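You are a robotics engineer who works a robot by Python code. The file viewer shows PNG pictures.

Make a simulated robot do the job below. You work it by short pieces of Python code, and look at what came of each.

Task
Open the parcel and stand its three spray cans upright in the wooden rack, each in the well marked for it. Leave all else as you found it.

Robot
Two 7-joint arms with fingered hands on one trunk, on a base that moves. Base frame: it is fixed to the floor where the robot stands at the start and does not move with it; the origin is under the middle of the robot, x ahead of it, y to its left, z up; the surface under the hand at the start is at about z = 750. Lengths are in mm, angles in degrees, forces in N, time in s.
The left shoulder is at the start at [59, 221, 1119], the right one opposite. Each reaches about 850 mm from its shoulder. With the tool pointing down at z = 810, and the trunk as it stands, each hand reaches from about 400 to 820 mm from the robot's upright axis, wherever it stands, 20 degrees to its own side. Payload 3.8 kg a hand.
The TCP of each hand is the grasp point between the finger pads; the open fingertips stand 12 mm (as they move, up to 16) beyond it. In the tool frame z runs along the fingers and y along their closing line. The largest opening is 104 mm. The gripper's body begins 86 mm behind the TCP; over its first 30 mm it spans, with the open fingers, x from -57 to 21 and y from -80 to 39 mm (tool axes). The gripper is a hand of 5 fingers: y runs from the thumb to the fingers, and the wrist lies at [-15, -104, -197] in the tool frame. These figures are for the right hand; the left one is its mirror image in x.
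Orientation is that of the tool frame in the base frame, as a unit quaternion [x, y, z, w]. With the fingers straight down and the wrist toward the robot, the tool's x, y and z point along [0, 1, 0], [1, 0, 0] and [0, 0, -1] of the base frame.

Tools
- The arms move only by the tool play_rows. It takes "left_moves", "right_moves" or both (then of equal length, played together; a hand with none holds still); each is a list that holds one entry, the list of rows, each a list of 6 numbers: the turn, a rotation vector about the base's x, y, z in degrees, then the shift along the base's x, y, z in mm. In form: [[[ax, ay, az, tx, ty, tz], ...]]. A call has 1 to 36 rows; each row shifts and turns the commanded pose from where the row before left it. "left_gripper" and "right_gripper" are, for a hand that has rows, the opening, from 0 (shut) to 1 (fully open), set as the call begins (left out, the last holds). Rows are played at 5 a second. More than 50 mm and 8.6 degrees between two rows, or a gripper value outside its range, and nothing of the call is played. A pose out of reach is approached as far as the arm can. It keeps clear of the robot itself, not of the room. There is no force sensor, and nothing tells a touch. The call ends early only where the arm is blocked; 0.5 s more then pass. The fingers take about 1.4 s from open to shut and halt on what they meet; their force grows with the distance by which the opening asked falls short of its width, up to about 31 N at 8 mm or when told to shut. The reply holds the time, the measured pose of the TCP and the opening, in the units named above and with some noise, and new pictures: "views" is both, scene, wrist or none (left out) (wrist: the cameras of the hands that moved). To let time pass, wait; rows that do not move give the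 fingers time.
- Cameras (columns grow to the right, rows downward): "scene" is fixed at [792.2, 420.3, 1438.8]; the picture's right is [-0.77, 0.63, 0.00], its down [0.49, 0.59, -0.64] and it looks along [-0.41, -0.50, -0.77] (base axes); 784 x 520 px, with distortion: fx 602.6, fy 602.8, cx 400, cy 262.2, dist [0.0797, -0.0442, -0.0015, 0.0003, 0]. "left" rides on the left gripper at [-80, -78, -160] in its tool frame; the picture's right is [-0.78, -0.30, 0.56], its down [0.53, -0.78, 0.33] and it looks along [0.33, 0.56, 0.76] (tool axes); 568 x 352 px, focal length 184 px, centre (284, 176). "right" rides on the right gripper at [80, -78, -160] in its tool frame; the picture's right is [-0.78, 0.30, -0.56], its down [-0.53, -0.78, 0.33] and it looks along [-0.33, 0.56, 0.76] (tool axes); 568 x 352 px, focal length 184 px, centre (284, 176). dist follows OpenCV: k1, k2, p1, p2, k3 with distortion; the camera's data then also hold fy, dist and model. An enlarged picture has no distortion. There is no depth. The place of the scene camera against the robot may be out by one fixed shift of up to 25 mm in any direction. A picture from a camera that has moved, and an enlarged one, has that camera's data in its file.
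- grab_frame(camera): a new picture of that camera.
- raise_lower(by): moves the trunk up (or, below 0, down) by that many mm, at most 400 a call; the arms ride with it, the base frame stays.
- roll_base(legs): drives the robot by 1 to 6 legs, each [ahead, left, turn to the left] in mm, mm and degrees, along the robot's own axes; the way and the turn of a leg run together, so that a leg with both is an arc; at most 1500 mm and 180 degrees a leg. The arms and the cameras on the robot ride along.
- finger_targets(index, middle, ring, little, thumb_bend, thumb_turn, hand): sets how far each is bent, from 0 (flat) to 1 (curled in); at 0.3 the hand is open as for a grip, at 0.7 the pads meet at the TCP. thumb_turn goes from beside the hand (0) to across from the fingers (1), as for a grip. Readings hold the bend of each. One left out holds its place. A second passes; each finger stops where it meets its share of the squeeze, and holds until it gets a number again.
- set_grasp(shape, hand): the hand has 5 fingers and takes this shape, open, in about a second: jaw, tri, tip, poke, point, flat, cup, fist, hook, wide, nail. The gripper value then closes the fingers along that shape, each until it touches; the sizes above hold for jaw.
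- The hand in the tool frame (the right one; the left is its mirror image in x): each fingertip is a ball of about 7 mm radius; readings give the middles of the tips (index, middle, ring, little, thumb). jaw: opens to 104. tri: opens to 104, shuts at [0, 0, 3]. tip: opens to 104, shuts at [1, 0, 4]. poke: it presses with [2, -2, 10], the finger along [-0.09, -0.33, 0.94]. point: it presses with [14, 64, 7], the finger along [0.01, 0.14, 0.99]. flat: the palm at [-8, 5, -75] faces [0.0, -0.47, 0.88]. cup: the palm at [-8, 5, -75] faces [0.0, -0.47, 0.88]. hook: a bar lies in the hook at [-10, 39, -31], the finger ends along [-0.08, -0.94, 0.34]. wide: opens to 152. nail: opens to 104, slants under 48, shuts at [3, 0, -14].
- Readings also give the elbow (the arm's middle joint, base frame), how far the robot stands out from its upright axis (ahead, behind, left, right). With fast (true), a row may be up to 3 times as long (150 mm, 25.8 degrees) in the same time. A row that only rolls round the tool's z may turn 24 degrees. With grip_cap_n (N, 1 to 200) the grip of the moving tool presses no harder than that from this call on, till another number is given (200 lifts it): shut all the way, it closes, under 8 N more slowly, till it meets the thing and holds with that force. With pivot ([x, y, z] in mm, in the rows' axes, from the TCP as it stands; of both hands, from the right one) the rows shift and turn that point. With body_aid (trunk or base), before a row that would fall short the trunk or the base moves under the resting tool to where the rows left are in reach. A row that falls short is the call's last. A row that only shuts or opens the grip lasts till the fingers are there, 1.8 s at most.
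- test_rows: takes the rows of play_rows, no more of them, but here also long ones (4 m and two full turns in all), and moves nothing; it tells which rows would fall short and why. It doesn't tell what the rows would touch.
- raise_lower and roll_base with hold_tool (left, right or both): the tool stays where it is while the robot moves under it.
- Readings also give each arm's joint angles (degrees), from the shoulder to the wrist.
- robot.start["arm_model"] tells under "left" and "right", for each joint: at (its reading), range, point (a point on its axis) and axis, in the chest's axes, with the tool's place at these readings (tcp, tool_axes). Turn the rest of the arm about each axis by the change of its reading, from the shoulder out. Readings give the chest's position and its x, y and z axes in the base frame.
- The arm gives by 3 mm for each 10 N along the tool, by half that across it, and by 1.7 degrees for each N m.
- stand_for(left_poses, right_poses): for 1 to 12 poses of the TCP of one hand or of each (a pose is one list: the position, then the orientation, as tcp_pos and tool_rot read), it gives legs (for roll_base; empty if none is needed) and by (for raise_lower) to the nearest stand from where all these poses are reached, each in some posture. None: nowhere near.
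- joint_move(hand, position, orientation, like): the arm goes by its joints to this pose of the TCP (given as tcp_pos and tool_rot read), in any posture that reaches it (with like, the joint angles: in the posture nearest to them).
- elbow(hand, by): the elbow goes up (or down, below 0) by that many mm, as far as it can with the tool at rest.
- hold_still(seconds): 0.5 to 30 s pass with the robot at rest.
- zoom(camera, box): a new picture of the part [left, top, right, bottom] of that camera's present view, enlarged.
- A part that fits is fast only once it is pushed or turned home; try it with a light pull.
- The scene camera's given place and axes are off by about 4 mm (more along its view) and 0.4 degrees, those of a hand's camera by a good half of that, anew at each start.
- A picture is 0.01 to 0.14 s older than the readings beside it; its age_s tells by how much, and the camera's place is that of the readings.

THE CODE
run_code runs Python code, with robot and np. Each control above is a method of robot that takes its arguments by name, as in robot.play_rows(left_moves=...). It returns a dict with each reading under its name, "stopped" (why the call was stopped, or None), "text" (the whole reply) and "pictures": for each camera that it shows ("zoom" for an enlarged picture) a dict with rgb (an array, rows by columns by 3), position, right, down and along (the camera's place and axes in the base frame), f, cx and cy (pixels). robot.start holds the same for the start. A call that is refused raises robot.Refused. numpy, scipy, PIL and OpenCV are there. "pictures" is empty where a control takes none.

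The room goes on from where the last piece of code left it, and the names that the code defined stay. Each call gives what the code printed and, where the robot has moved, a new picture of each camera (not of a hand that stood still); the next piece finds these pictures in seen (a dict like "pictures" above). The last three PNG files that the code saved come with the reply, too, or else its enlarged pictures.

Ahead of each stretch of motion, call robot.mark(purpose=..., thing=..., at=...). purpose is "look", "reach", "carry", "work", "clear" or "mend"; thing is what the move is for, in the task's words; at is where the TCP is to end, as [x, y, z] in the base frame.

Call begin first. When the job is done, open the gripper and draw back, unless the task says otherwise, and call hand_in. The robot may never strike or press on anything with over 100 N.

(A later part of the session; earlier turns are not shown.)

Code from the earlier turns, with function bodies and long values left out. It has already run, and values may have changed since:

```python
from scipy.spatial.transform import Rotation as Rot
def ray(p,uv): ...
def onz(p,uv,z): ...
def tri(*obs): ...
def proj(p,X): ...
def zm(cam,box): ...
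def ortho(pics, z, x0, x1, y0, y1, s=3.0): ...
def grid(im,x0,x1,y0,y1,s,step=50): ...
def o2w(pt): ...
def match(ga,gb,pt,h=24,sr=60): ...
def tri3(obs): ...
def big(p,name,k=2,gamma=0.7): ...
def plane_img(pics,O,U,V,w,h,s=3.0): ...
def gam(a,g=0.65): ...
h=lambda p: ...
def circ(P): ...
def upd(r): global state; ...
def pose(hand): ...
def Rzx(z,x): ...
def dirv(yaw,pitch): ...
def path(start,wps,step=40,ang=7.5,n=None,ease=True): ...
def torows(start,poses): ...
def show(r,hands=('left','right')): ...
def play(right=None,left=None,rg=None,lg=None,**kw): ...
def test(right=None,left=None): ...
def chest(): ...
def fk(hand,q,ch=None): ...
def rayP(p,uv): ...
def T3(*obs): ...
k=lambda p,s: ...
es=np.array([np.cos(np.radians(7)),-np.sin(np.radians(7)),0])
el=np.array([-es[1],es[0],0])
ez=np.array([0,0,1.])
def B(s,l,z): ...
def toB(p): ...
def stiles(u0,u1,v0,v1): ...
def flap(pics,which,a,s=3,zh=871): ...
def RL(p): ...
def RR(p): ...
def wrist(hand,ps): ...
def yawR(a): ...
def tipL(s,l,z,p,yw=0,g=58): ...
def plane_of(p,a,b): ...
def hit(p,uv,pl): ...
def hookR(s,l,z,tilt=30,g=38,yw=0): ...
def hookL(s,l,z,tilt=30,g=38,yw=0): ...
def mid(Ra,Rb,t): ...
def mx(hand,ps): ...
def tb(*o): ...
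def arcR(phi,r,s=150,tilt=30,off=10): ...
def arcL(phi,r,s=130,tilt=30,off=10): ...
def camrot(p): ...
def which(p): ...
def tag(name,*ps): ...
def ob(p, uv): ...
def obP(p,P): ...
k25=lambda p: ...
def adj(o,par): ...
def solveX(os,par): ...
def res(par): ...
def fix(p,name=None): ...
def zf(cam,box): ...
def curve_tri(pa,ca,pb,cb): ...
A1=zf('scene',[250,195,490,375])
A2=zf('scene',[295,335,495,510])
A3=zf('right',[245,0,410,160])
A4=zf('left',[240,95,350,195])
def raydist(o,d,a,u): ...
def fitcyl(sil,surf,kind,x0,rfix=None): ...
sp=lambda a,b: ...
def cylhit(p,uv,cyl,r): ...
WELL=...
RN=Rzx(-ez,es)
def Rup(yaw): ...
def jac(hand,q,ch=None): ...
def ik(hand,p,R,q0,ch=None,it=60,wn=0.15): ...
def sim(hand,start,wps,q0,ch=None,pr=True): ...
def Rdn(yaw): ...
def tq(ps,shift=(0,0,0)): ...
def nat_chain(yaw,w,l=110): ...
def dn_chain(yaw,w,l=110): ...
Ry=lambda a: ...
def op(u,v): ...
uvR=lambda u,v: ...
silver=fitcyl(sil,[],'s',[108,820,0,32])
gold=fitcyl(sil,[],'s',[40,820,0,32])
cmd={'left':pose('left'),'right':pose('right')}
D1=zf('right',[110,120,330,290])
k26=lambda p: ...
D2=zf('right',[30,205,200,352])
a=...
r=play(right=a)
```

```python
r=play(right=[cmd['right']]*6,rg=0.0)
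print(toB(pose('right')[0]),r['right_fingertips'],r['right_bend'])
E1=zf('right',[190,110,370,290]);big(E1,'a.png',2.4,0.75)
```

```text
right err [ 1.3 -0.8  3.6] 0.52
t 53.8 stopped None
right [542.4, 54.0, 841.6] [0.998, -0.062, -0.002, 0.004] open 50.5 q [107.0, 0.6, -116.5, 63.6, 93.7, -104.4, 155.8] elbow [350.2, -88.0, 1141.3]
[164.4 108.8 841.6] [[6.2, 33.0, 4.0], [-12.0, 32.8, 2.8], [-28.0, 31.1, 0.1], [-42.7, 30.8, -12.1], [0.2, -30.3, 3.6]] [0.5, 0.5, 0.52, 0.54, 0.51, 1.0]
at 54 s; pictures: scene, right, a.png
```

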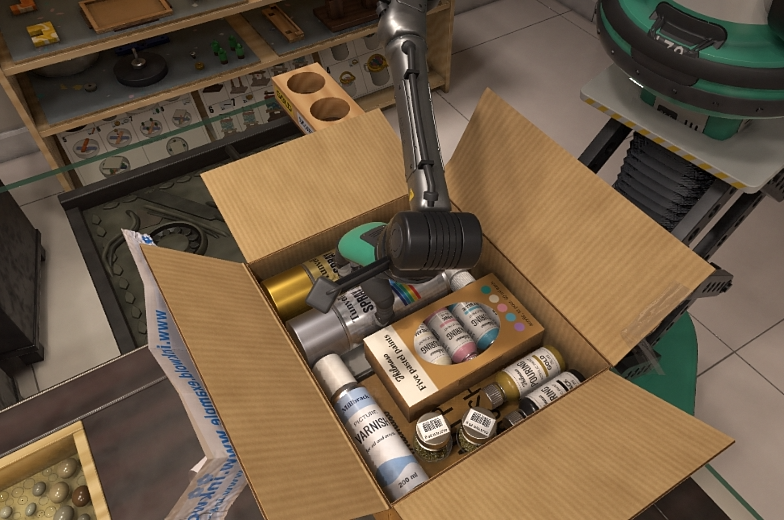

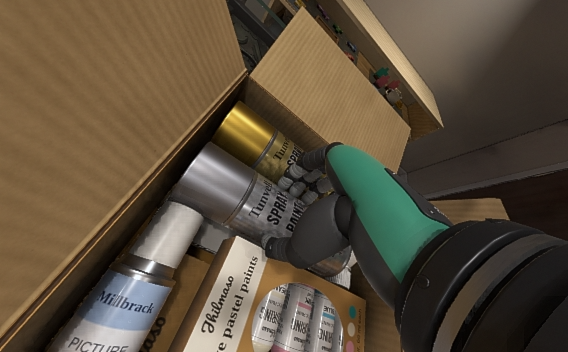

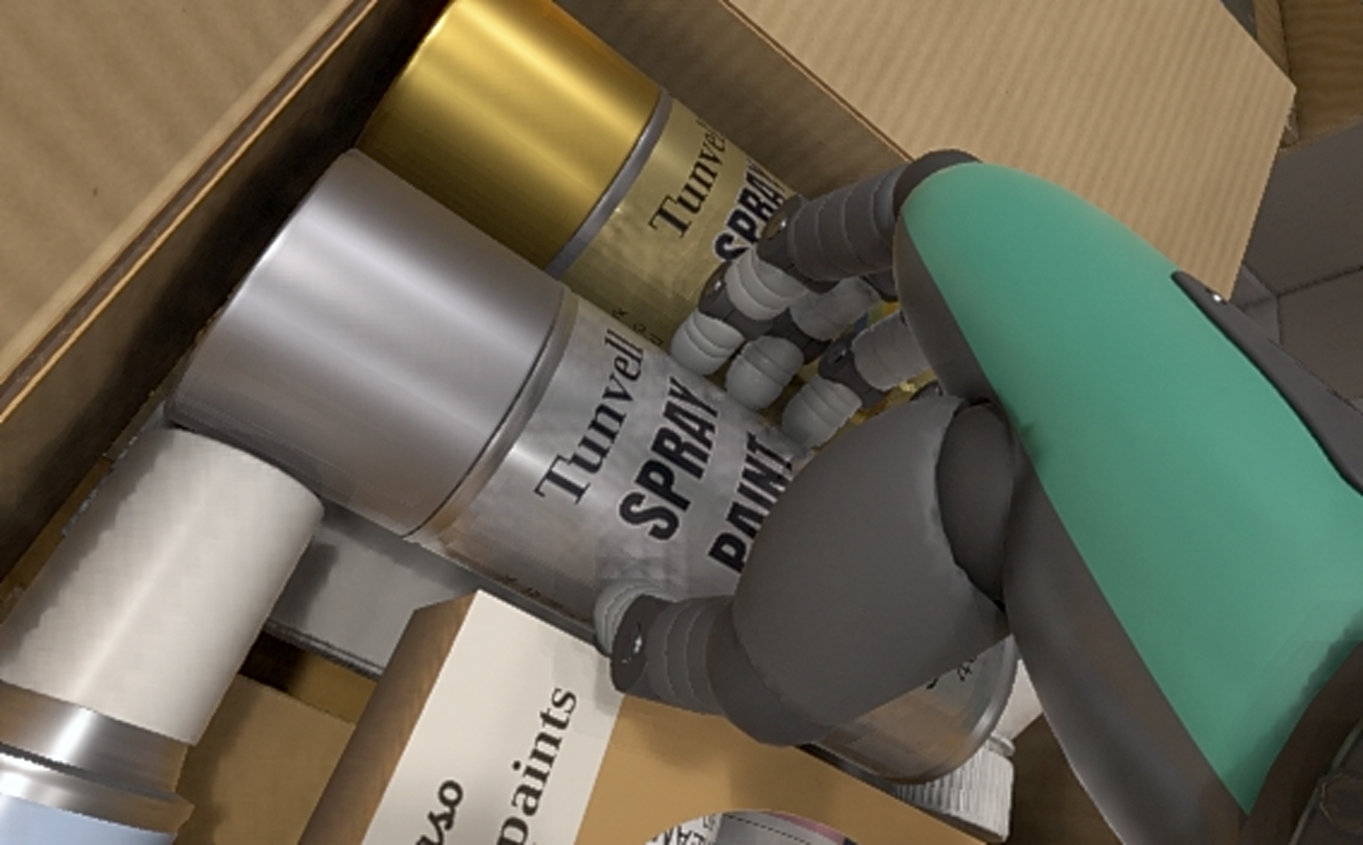

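```python
robot.mark(purpose='carry',thing='silver spray can',at=[float(v) for v in WELL['silver']+[-10,-20,58]])
r=play(right=[(B(163,109.5,z),RN) for z in (841,845,851,858,864,867)])
print(toB(pose('right')[0]),r['right_fingertips'],r['right_bend'])
E2=zf('right',[190,110,370,290]);big(E2,'a.png',2.4,0.75)
```

```text
right err [ 1.3 -0.4  1.4] 0.16
t 55.5 stopped None
right [542.4, 54.4, 868.4] [0.998, -0.062, 0.001, 0.0] open 24.7 q [110.4, 1.5, -115.9, 65.4, 95.7, -105.6, 155.7] elbow [346.6, -91.9, 1158.2]
[164.3 109.2 868.4] [[6.2, 19.0, 4.6], [-10.9, 20.3, 3.6], [-27.9, 19.2, 0.0], [-41.9, 17.5, -11.7], [0.0, -17.9, 2.8]] [0.61, 0.6, 0.61, 0.64, 0.62, 1.0]
at 56 s; pictures: scene, right, a.png
```

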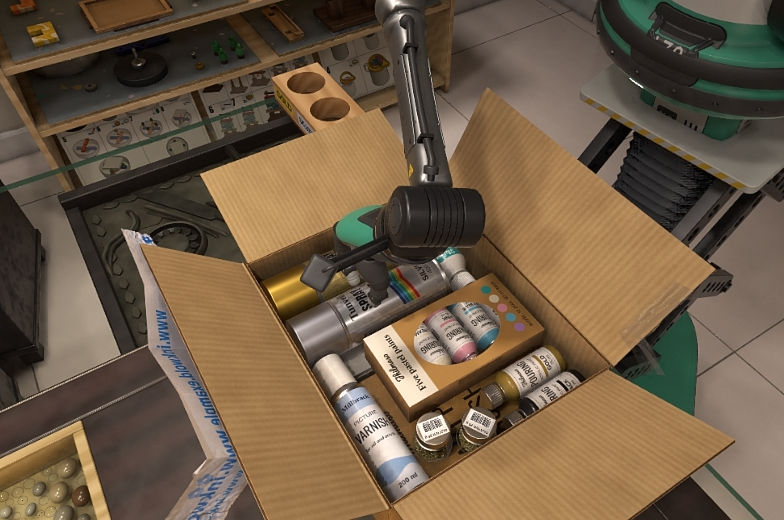

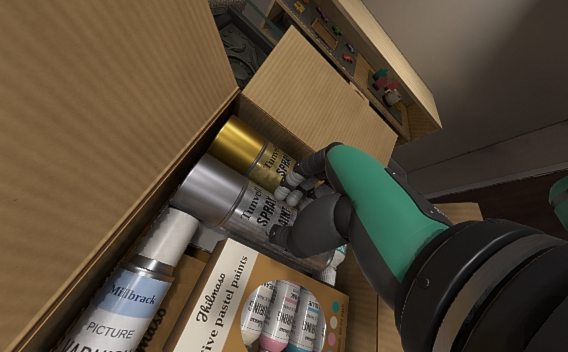

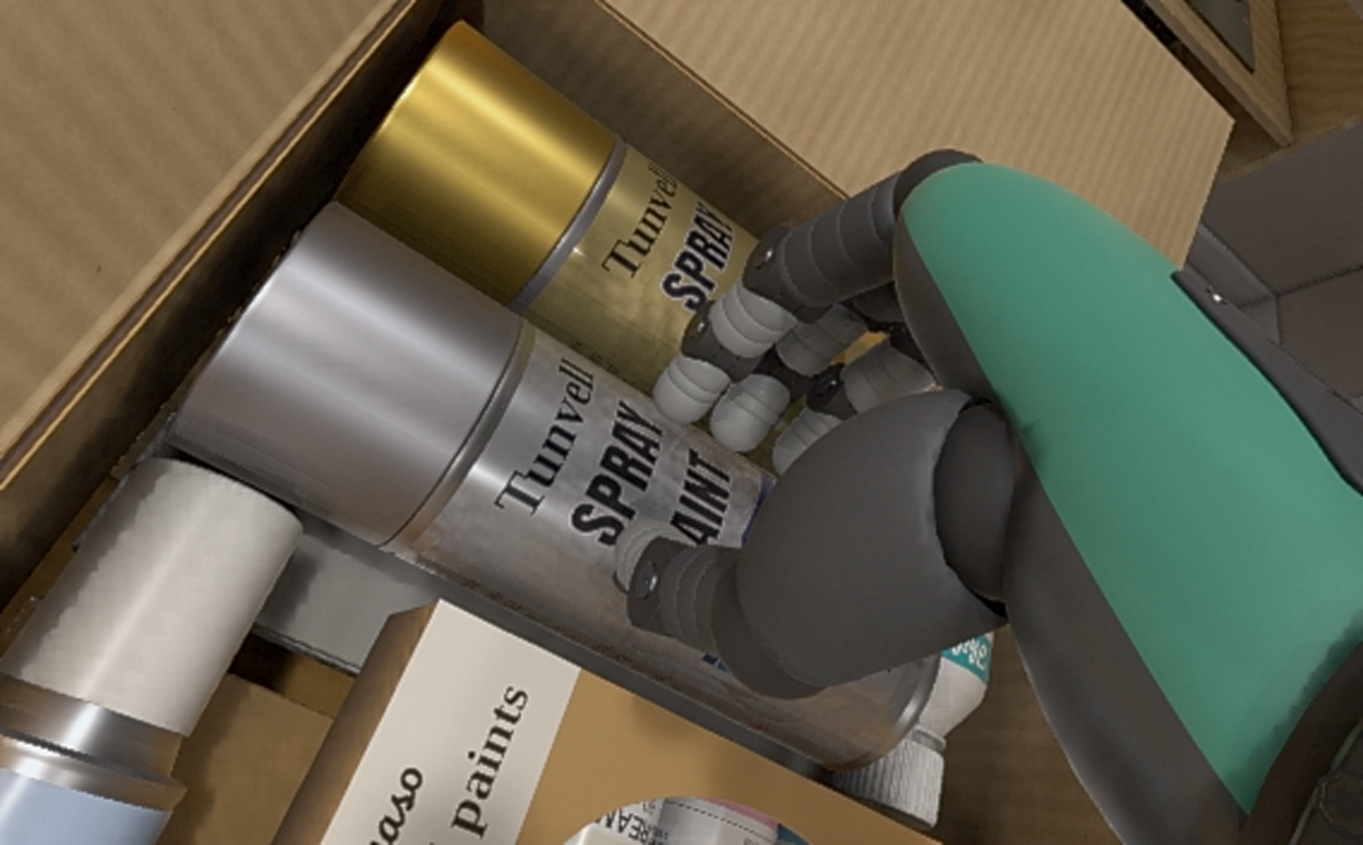

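```python
F1=zf('scene',[355,330,595,490]);big(F1,'a.png',2,0.85)
F2=zf('right',[60,190,400,352]);big(F2,'b.png',2.8,0.75)
for p in [(880,545),(570,300),(180,375)]: pass
print('silver sil',[round(raydist(*ray(E2,k(p,2.4)),*silver),1) for p in [(530,325),(650,400),(400,556),(700,720)]])
print('set corner',toB(onz(E2,k((440,599),2.4),832.2)))
print('jars top',[toB(onz(A2,h(p),835)) for p in [(1015,558),(1290,527)]],[toB(onz(A4,k25(p),835)) for p in [(657,790),(775,768)]])
print('jar1',tb((A2,h((1015,558))),(A3,k25((1028,178)))),'jar2',tb((A2,h((1290,527))),(A3,k25((970,48)))))
```

```text
silver sil [np.float64(34.3), np.float64(34.2), np.float64(29.6), np.float64(33.6)]
set corner [192.  147.4 832.2]
jars top [array([187.6, 282.8, 835. ]), array([144.3, 303.7, 835. ])] [array([182.5, 283.5, 835. ]), array([138.8, 302.3, 835. ])]
jar1 (array([187.9, 281.3, 832.1]), [1.3, 1.3]) jar2 (array([144.1, 302. , 830.8]), [1.3, 1.3])
at 56 s; pictures: a.png, b.png
```

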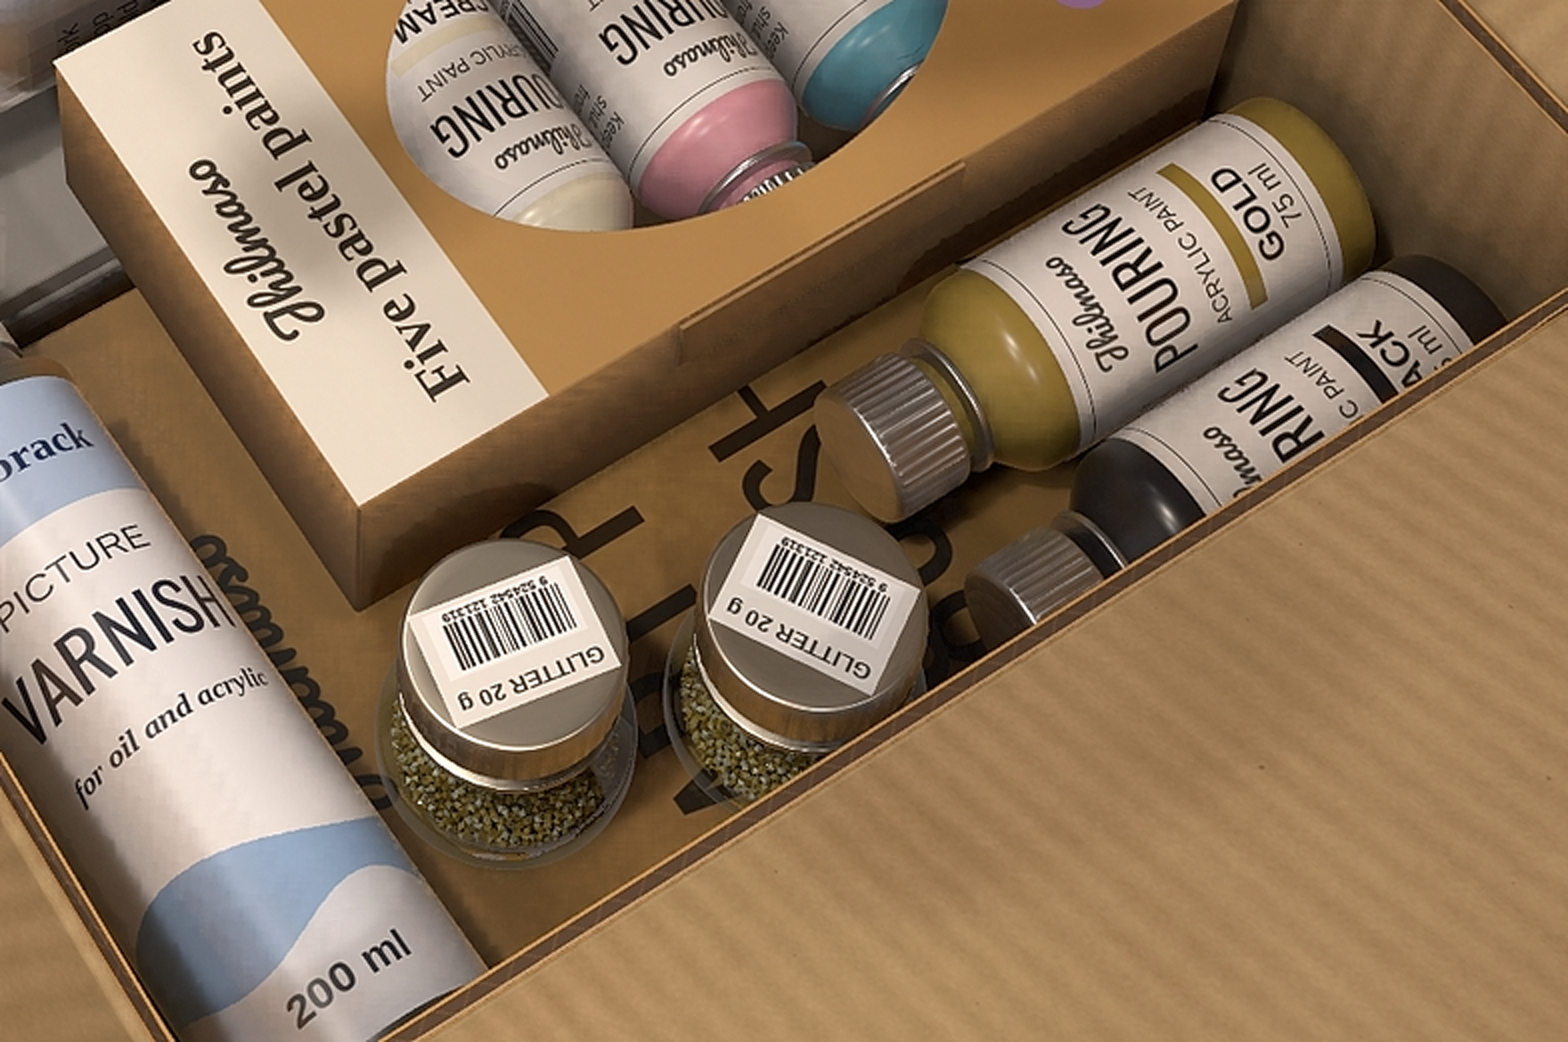

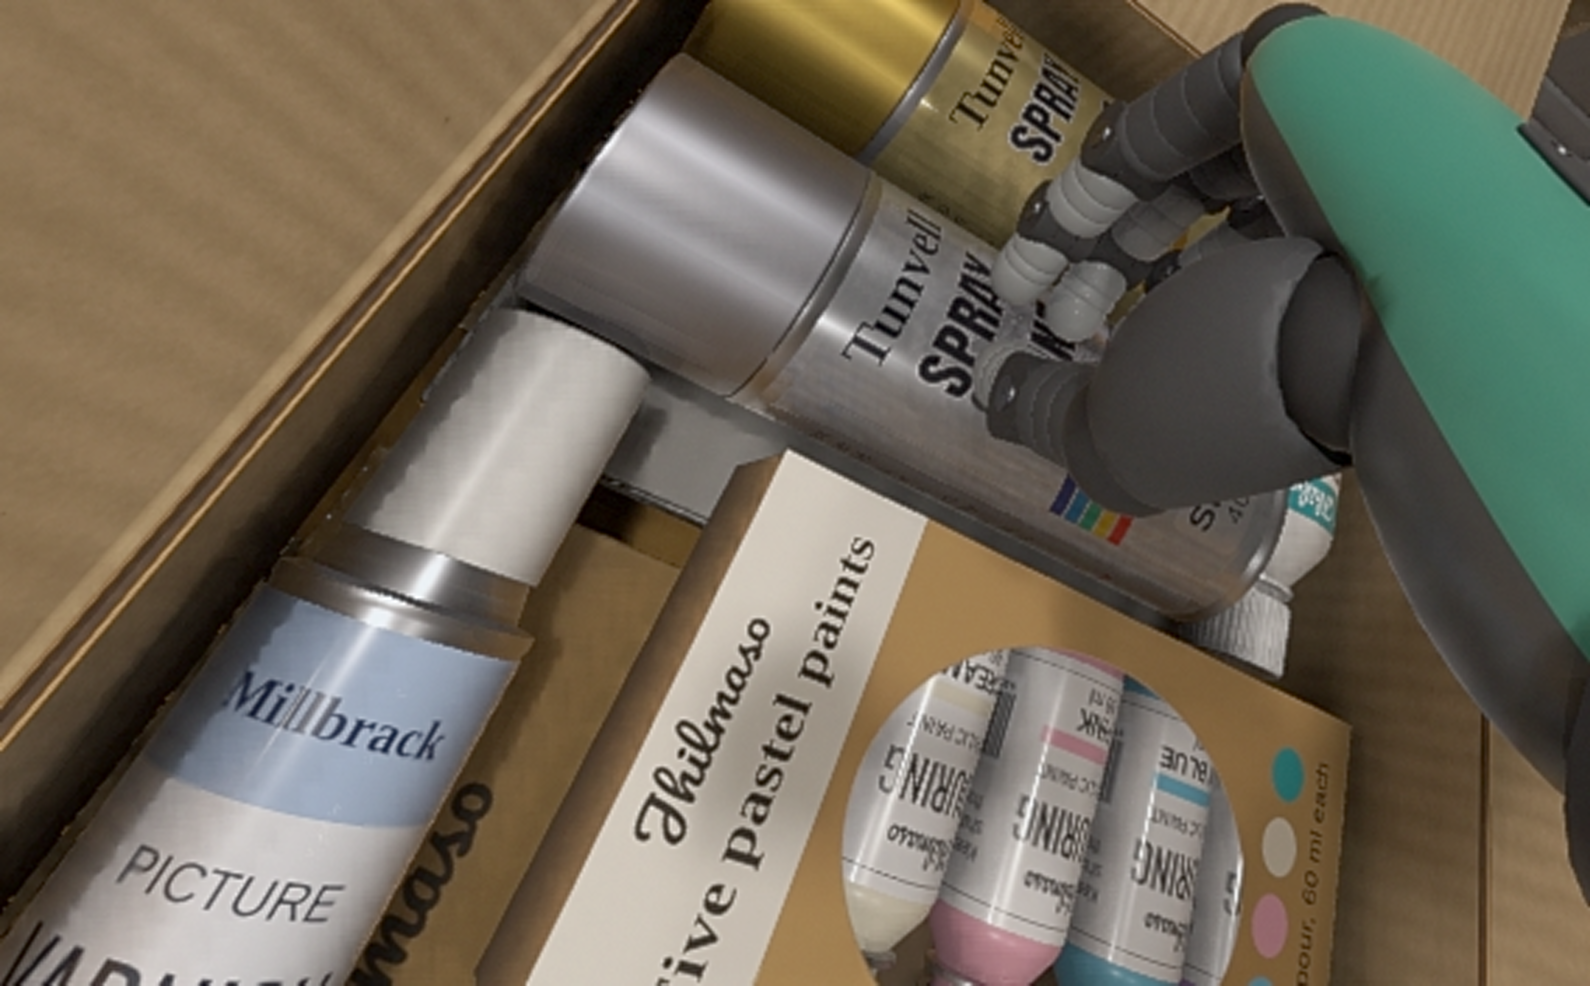

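```python
robot.mark(purpose='mend',thing='silver spray can',at=[float(v) for v in B(163,114,832)])
r=play(right=[(B(163,108.5,z),RN) for z in (866,861,853,845,840)]+[(B(163,108.5,839),RN),(B(163,111,839),RN),(B(163,114,838.5),RN)],rg=0.56)
print(toB(pose('right')[0]),r['right_fingertips'])
r=play(right=[(B(163,116,837.5),RN),(B(163,118,836.5),RN)],rg=0.64)
print(toB(pose('right')[0]),r['right_fingertips'])
E3=zf('right',[190,110,370,290]);big(E3,'a.png',2.4,0.75)
big(zm('scene',[280,220,600,480]),'b.png',2,0.8)
```

```text
right err [ 1.4 -2.3  3.5] 0.42
t 58.1 stopped None
right [543.1, 57.0, 842.0] [0.998, -0.064, 0.002, 0.001] open 57.2 q [107.2, 0.2, -116.5, 63.2, 94.0, -104.1, 156.0] elbow [352.8, -84.0, 1139.0]
[164.7 111.9 842. ] [[5.9, 37.4, 3.7], [-10.4, 36.5, 4.2], [-27.9, 36.2, -0.3], [-43.4, 38.9, -11.9], [0.6, -34.5, 3.1]]
right err [ 1.2 -2.5  4.2] 0.48
t 59.0 stopped None
right [543.4, 60.8, 840.7] [0.998, -0.064, 0.003, 0.0] open 69.8 q [106.8, -0.6, -116.4, 62.3, 93.9, -104.1, 156.0] elbow [348.4, -82.3, 1139.3]
[164.5 115.7 840.7] [[5.6, 43.7, 4.7], [-11.5, 43.0, 4.6], [-28.0, 41.3, 0.3], [-42.9, 42.9, -13.2], [1.4, -43.2, 1.8]]
at 59 s; pictures: scene, right, a.png, b.png
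```

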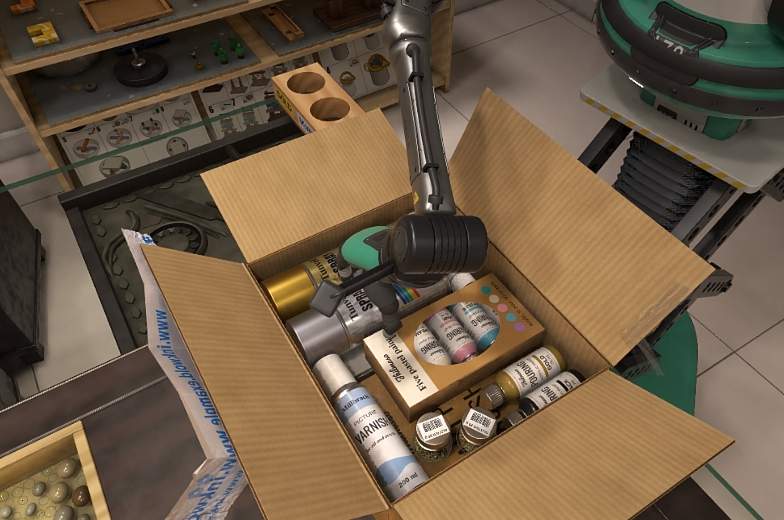

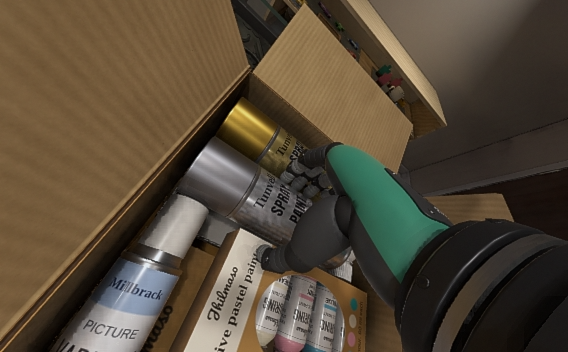

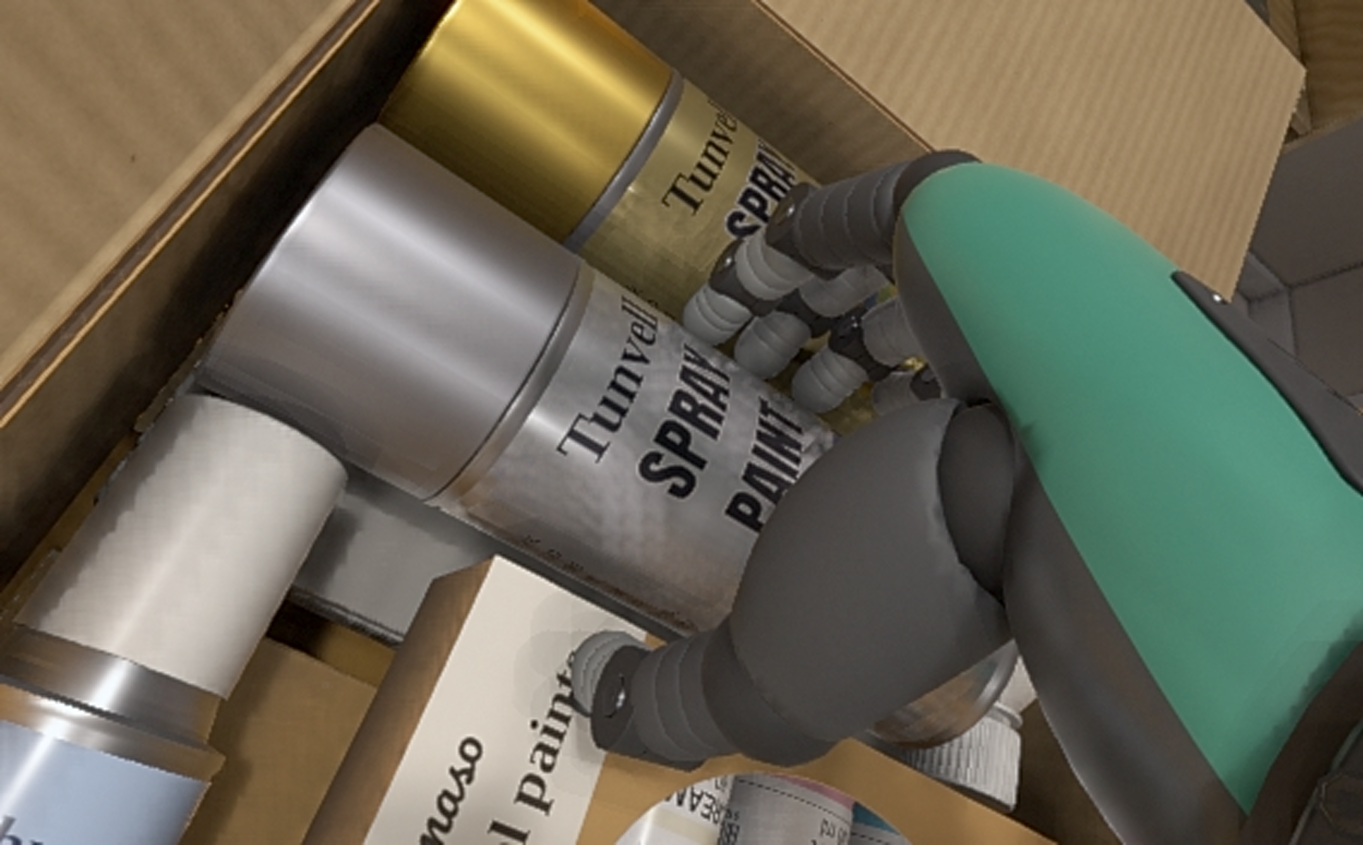

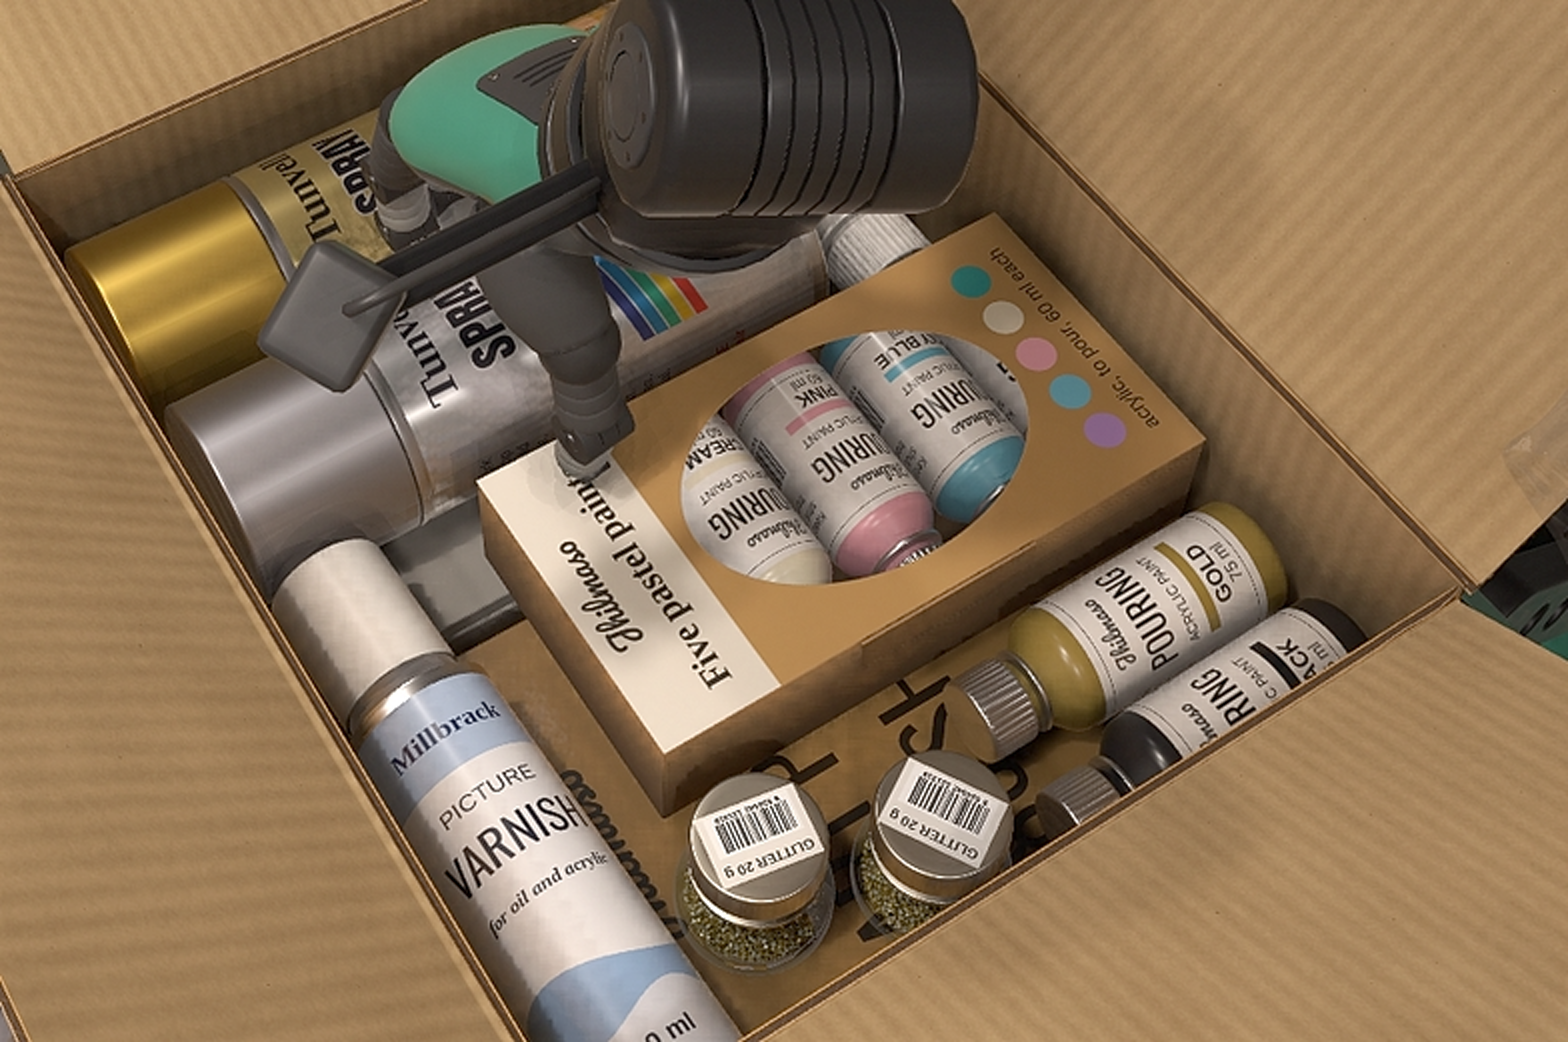

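```python
robot.mark(purpose='mend',thing='silver spray can',at=[float(v) for v in B(203,116,830)])
a=[(B(163,117.5,842.5),RN),(B(174,117.5,842.5),RN),(B(188,117.5,842),RN),(B(201,117.5,840.5),RN),(B(209,117.3,837.5),RN),(B(208,117,834.5),RN),(B(205,116.8,831.5),RN),(B(202,116.5,829),RN)]
r=play(right=a,rg=0.62)
print(toB(pose('right')[0]),r['right_fingertips'])
E4=zf('right',[190,110,370,290]);big(E4,'a.png',2.4,0.75)
big(zm('scene',[260,220,480,400]),'b.png',1.7,0.8)
```

```text
right err [0.5 0.1 5. ] 1.04
t 61.2 stopped None
right [581.2, 57.1, 834.0] [0.998, -0.06, 0.001, 0.009] open 66.7 q [96.9, -4.4, -103.6, 45.5, 75.8, -110.0, 144.9] elbow [348.2, -60.8, 1092.4]
[202.5 116.6 834. ] [[6.0, 40.1, 3.6], [-9.7, 38.8, 3.3], [-28.0, 40.4, 0.3], [-42.1, 37.0, -10.5], [-0.6, -39.9, 2.8]]
at 62 s; pictures: scene, right, a.png, b.png
```

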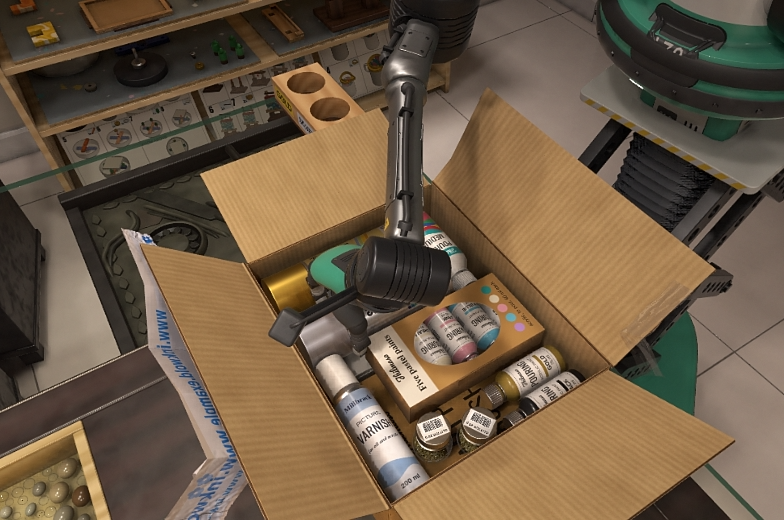

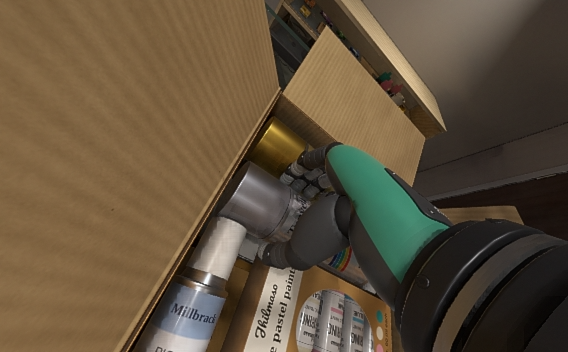

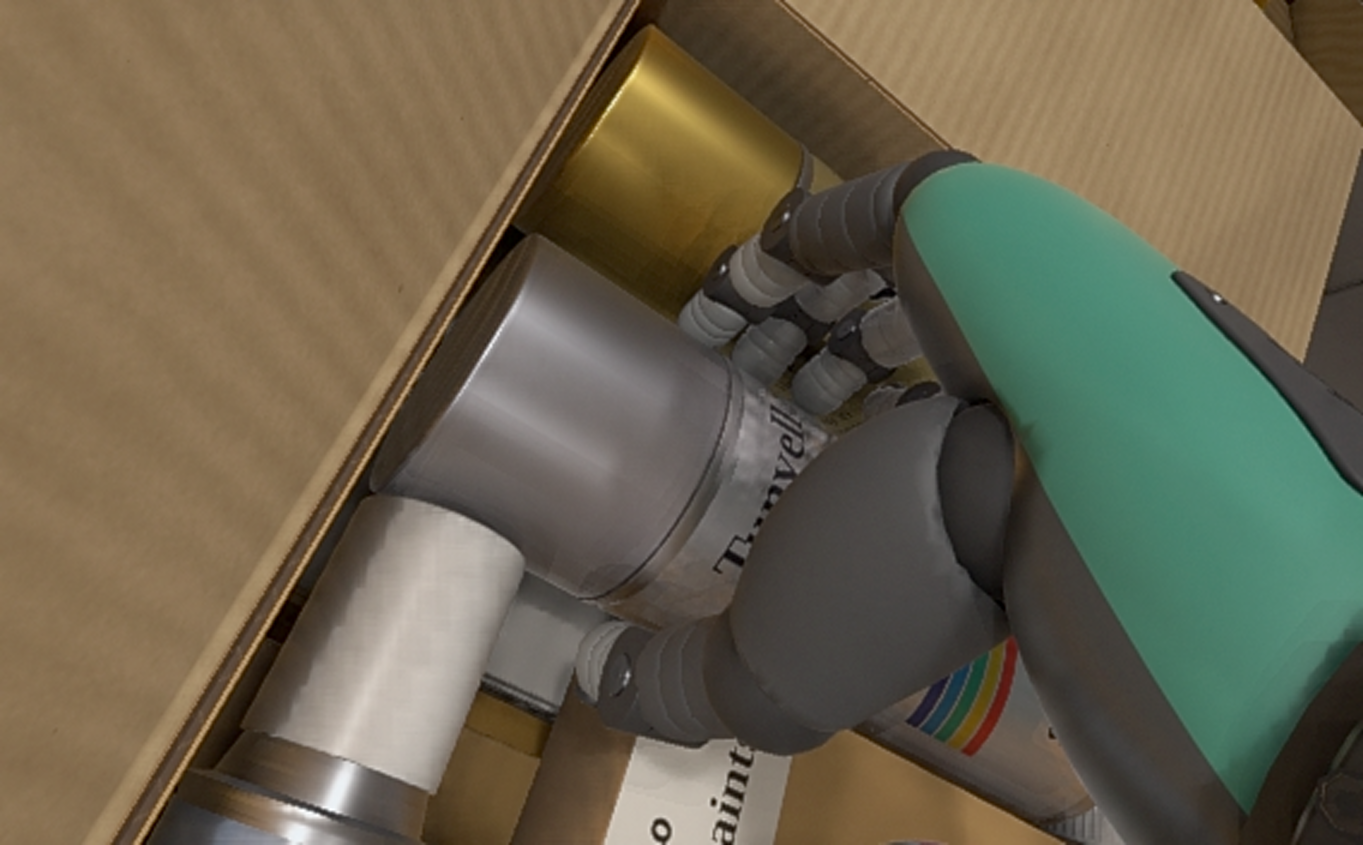

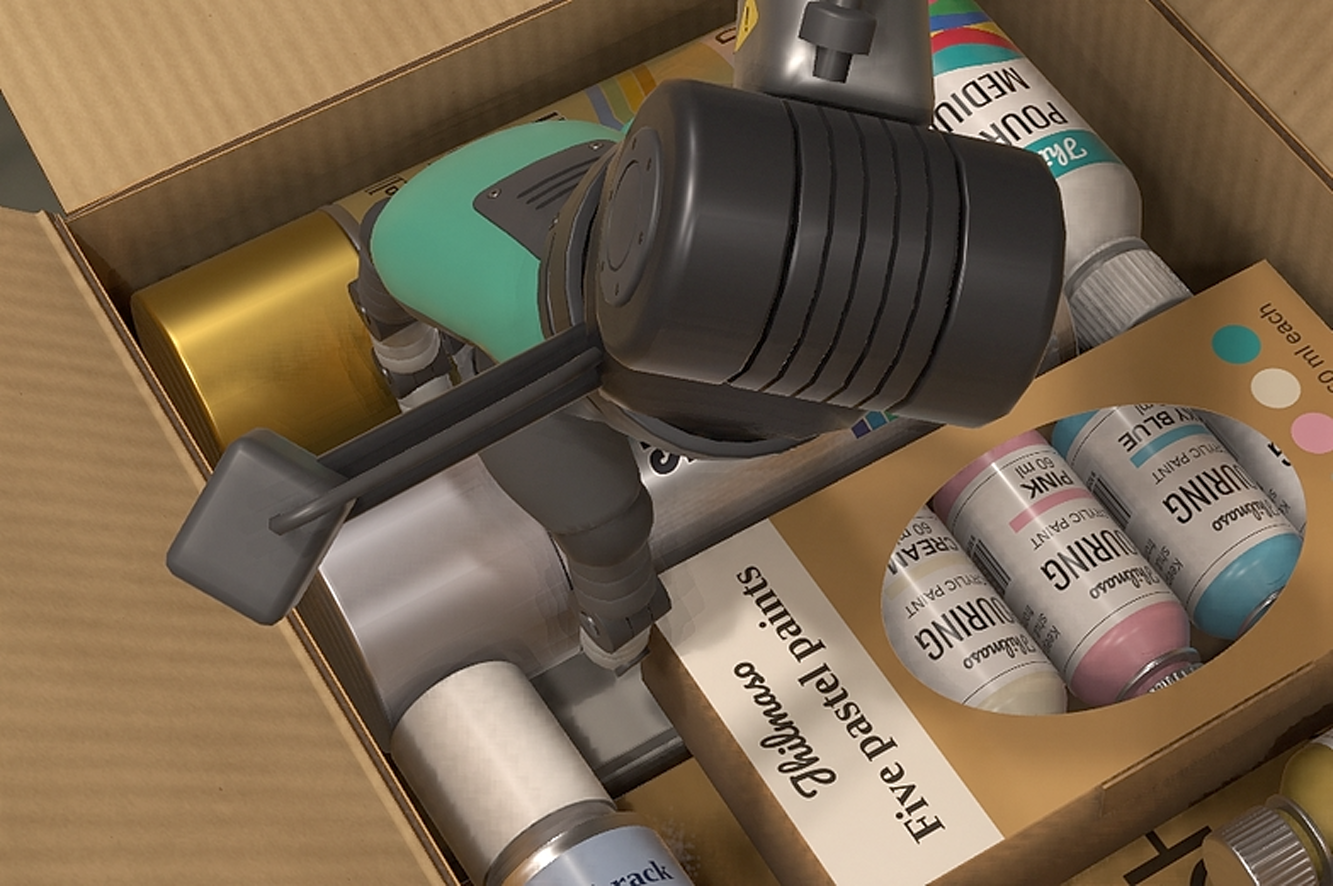

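```python
G1=zf('scene',[260,220,480,400]);G2=zf('scene',[355,330,595,490]);big(G2,'a.png',2,0.85)
print('set near-right corner',toB(onz(G1,k((1267,259),1.7),832.2)),'was',toB(onz(A1,h((1490,450)),832.2)))
print('silver sil',[round(raydist(*ray(E4,k(p,2.4)),*silver),1) for p in [(545,240),(720,350),(385,492),(600,602)]])
print('gold sil',[round(raydist(*ray(E4,k(p,2.4)),*gold),1) for p in [(660,30),(800,145)]])
```

```text
set near-right corner [  6.4 150.5 832.2] was [  6.5 150.8 832.2]
silver sil [np.float64(30.2), np.float64(31.5), np.float64(33.7), np.float64(33.6)]
gold sil [np.float64(35.9), np.float64(35.4)]
at 62 s; pictures: a.png
```

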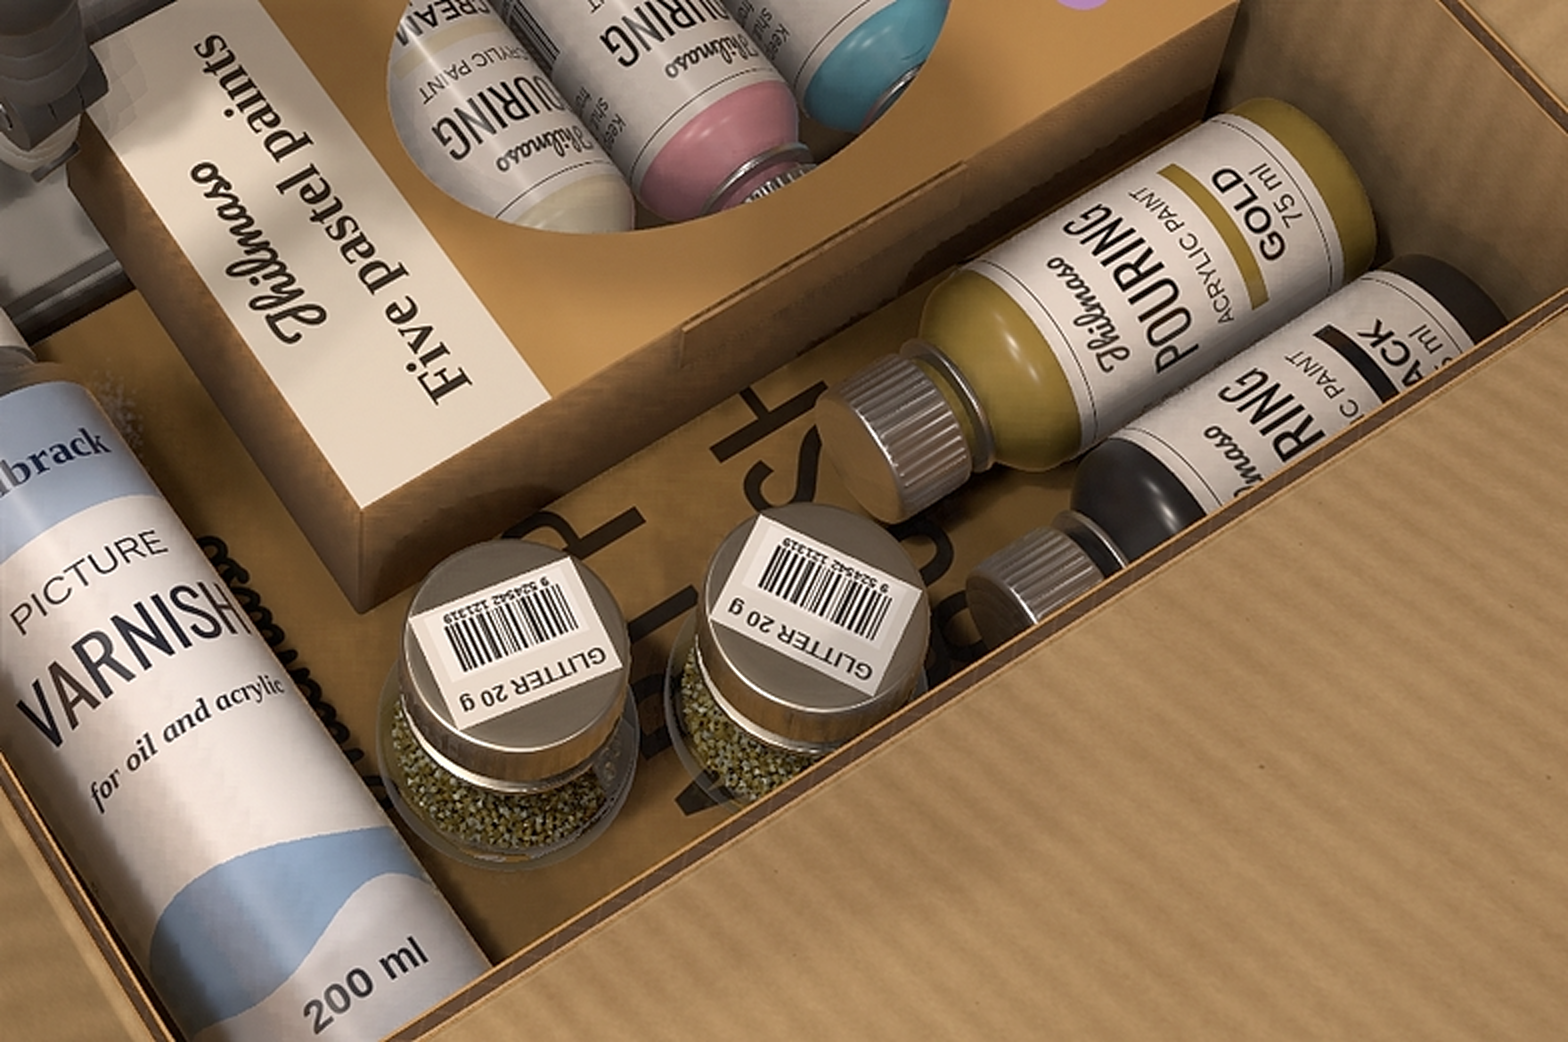

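```python
Rt=Rot.from_rotvec(-es*np.radians(2.5))*RN
print(Rt.apply([0,-40,0]))
a=[(B(205,119,832),RN),(B(209,121.5,830),RN),(B(206,121,827.5),mid(RN,Rt,0.5)),(B(203,119.5,825.5),Rt)]
print(tq(a))
r=play(right=a)
print(toB(pose('right')[0]),r['right_fingertips'])
p,R=pose('right');print([toB(p+R.apply(t)).round(1) for t in r['right_fingertips']])
E4=zf('right',[190,110,370,290]);big(E4,'a.png',2.4,0.75)
```

```text
[ 4.9 39.7 -1.7]
ok
right err [ 0.9 -2.6  5.2] 1.07
t 63.6 stopped None
right [583.0, 57.3, 830.7] [0.998, -0.06, -0.002, 0.031] open 66.0 q [94.6, -7.9, -102.1, 39.5, 71.2, -111.6, 142.1] elbow [344.5, -41.0, 1084.6]
[204.3 117.1 830.7] [[6.0, 40.1, 3.6], [-10.5, 40.5, 3.7], [-28.0, 40.4, 0.3], [-42.3, 39.7, -10.6], [0.2, -40.7, 3.6]]
[array([210.3,  76.8, 829.6]), array([193.8,  76.4, 829.5]), array([176.3,  76.7, 832.9]), array([162. ,  78. , 843.8]), array([204.4, 157.5, 824.6])]
at 64 s; pictures: scene, right, a.png
```

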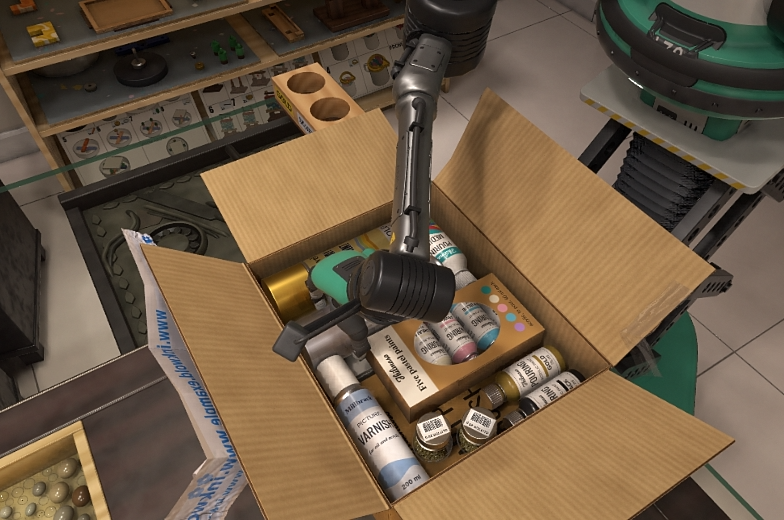

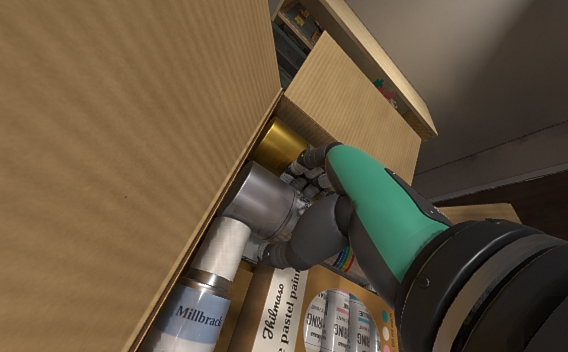

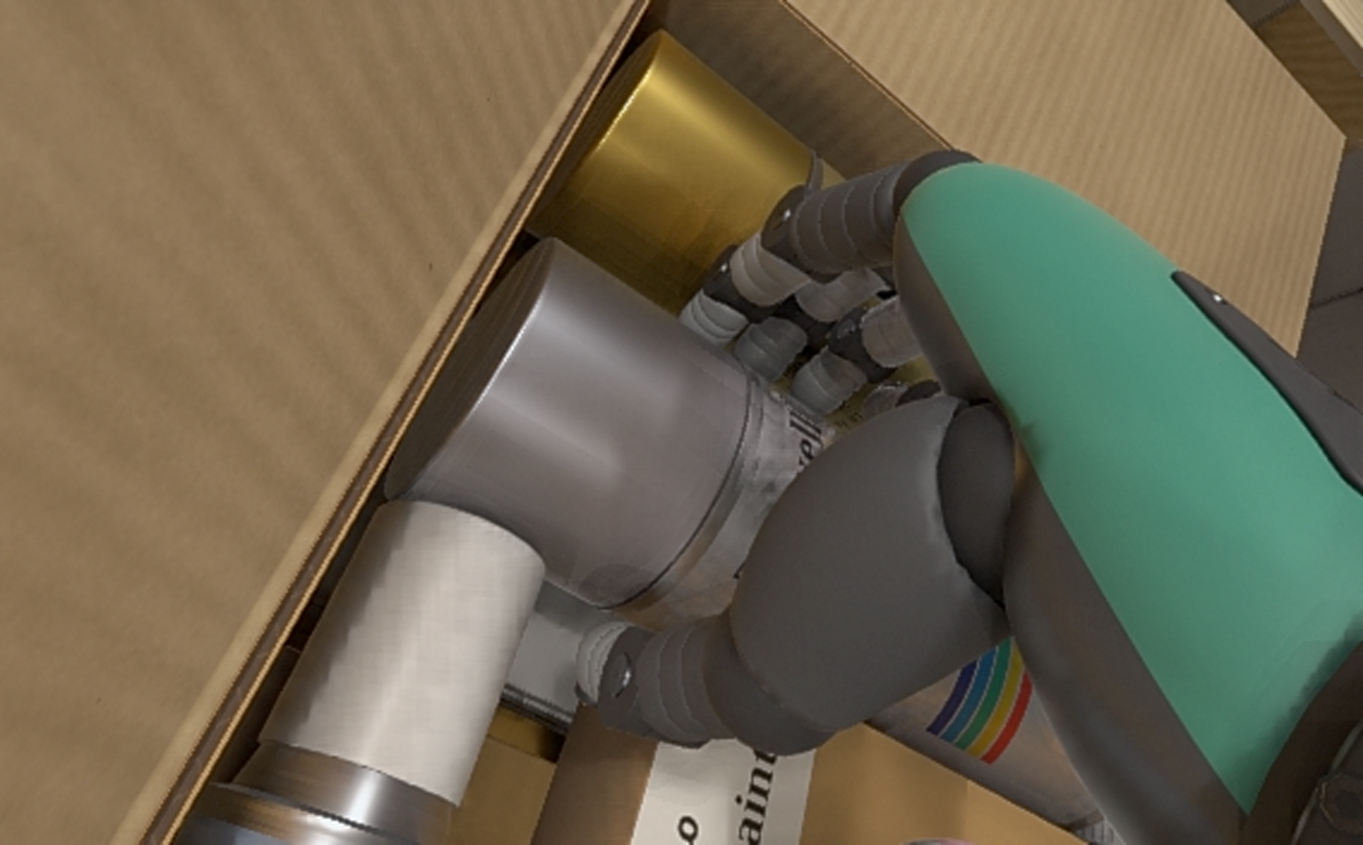

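```python
hp=(B(203.5,117.5,828),Rt)
r=play(right=[cmd['right']]*4+[hp]*2,rg=0.0)
p,R=pose('right');print(r['right_opening'],[toB(p+R.apply(t)).round(1) for t in r['right_fingertips']])
G0=(B(204,116.5,830.3),Rt)
def tiltpose(th,G,sb0=64,ds=0,dz=0,dl=0):
    piv=B(sb0,0,786);Q=Rot.from_rotvec(-el*np.radians(th))
    return (piv+Q.apply(G[0]-piv)+es*ds+ez*dz+el*dl,Q*G[1])
print(toB(tiltpose(10,G0)[0]))
robot.mark(purpose='carry',thing='silver spray can',at=[float(v) for v in WELL['silver']+[-6,-12,100]])
r=play(right=[tiltpose(0.3,G0),tiltpose(2,G0,ds=0.3,dz=0.5),tiltpose(4.5,G0,ds=1,dz=1,dl=-1),tiltpose(7.5,G0,ds=1.5,dz=1,dl=-2),tiltpose(10.5,G0,ds=2.3,dz=1.5,dl=-3),tiltpose(13,G0,ds=3,dz=1.5,dl=-4)])
print(r['right_fingertips'])
E5=zf('right',[190,110,370,290]);big(E5,'a.png',2.4,0.75)
```

```text
right err [1.1 0.9 2.6] 0.7
t 65.8 stopped None
right [583.4, 58.7, 830.6] [0.998, -0.058, -0.002, 0.027] open 50.2 q [94.7, -7.2, -101.7, 40.7, 71.4, -111.5, 142.3] elbow [345.9, -44.8, 1082.4]
50.2 [array([210.3,  78.8, 828.1]), array([193.2,  78.6, 828.6]), array([177.5,  79.3, 832.6]), array([163.1,  82. , 843.9]), array([204.5, 149.1, 826. ])]
[194.2 116.5 853.9]
right err [1.1 0.  0.4] 0.19
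t 67.5 stopped None
right [572.8, 54.1, 862.6] [0.991, -0.063, 0.11, 0.028] open 49.4 q [98.5, 3.6, -100.2, 66.3, 68.0, -113.3, 161.2] elbow [354.8, -96.7, 1102.3]
[[5.6, 39.5, 4.6], [-11.3, 39.0, 4.4], [-28.4, 38.1, 0.4], [-42.4, 38.3, -11.5], [0.6, -30.5, 3.6]]
at 68 s; pictures: scene, right, a.png
```

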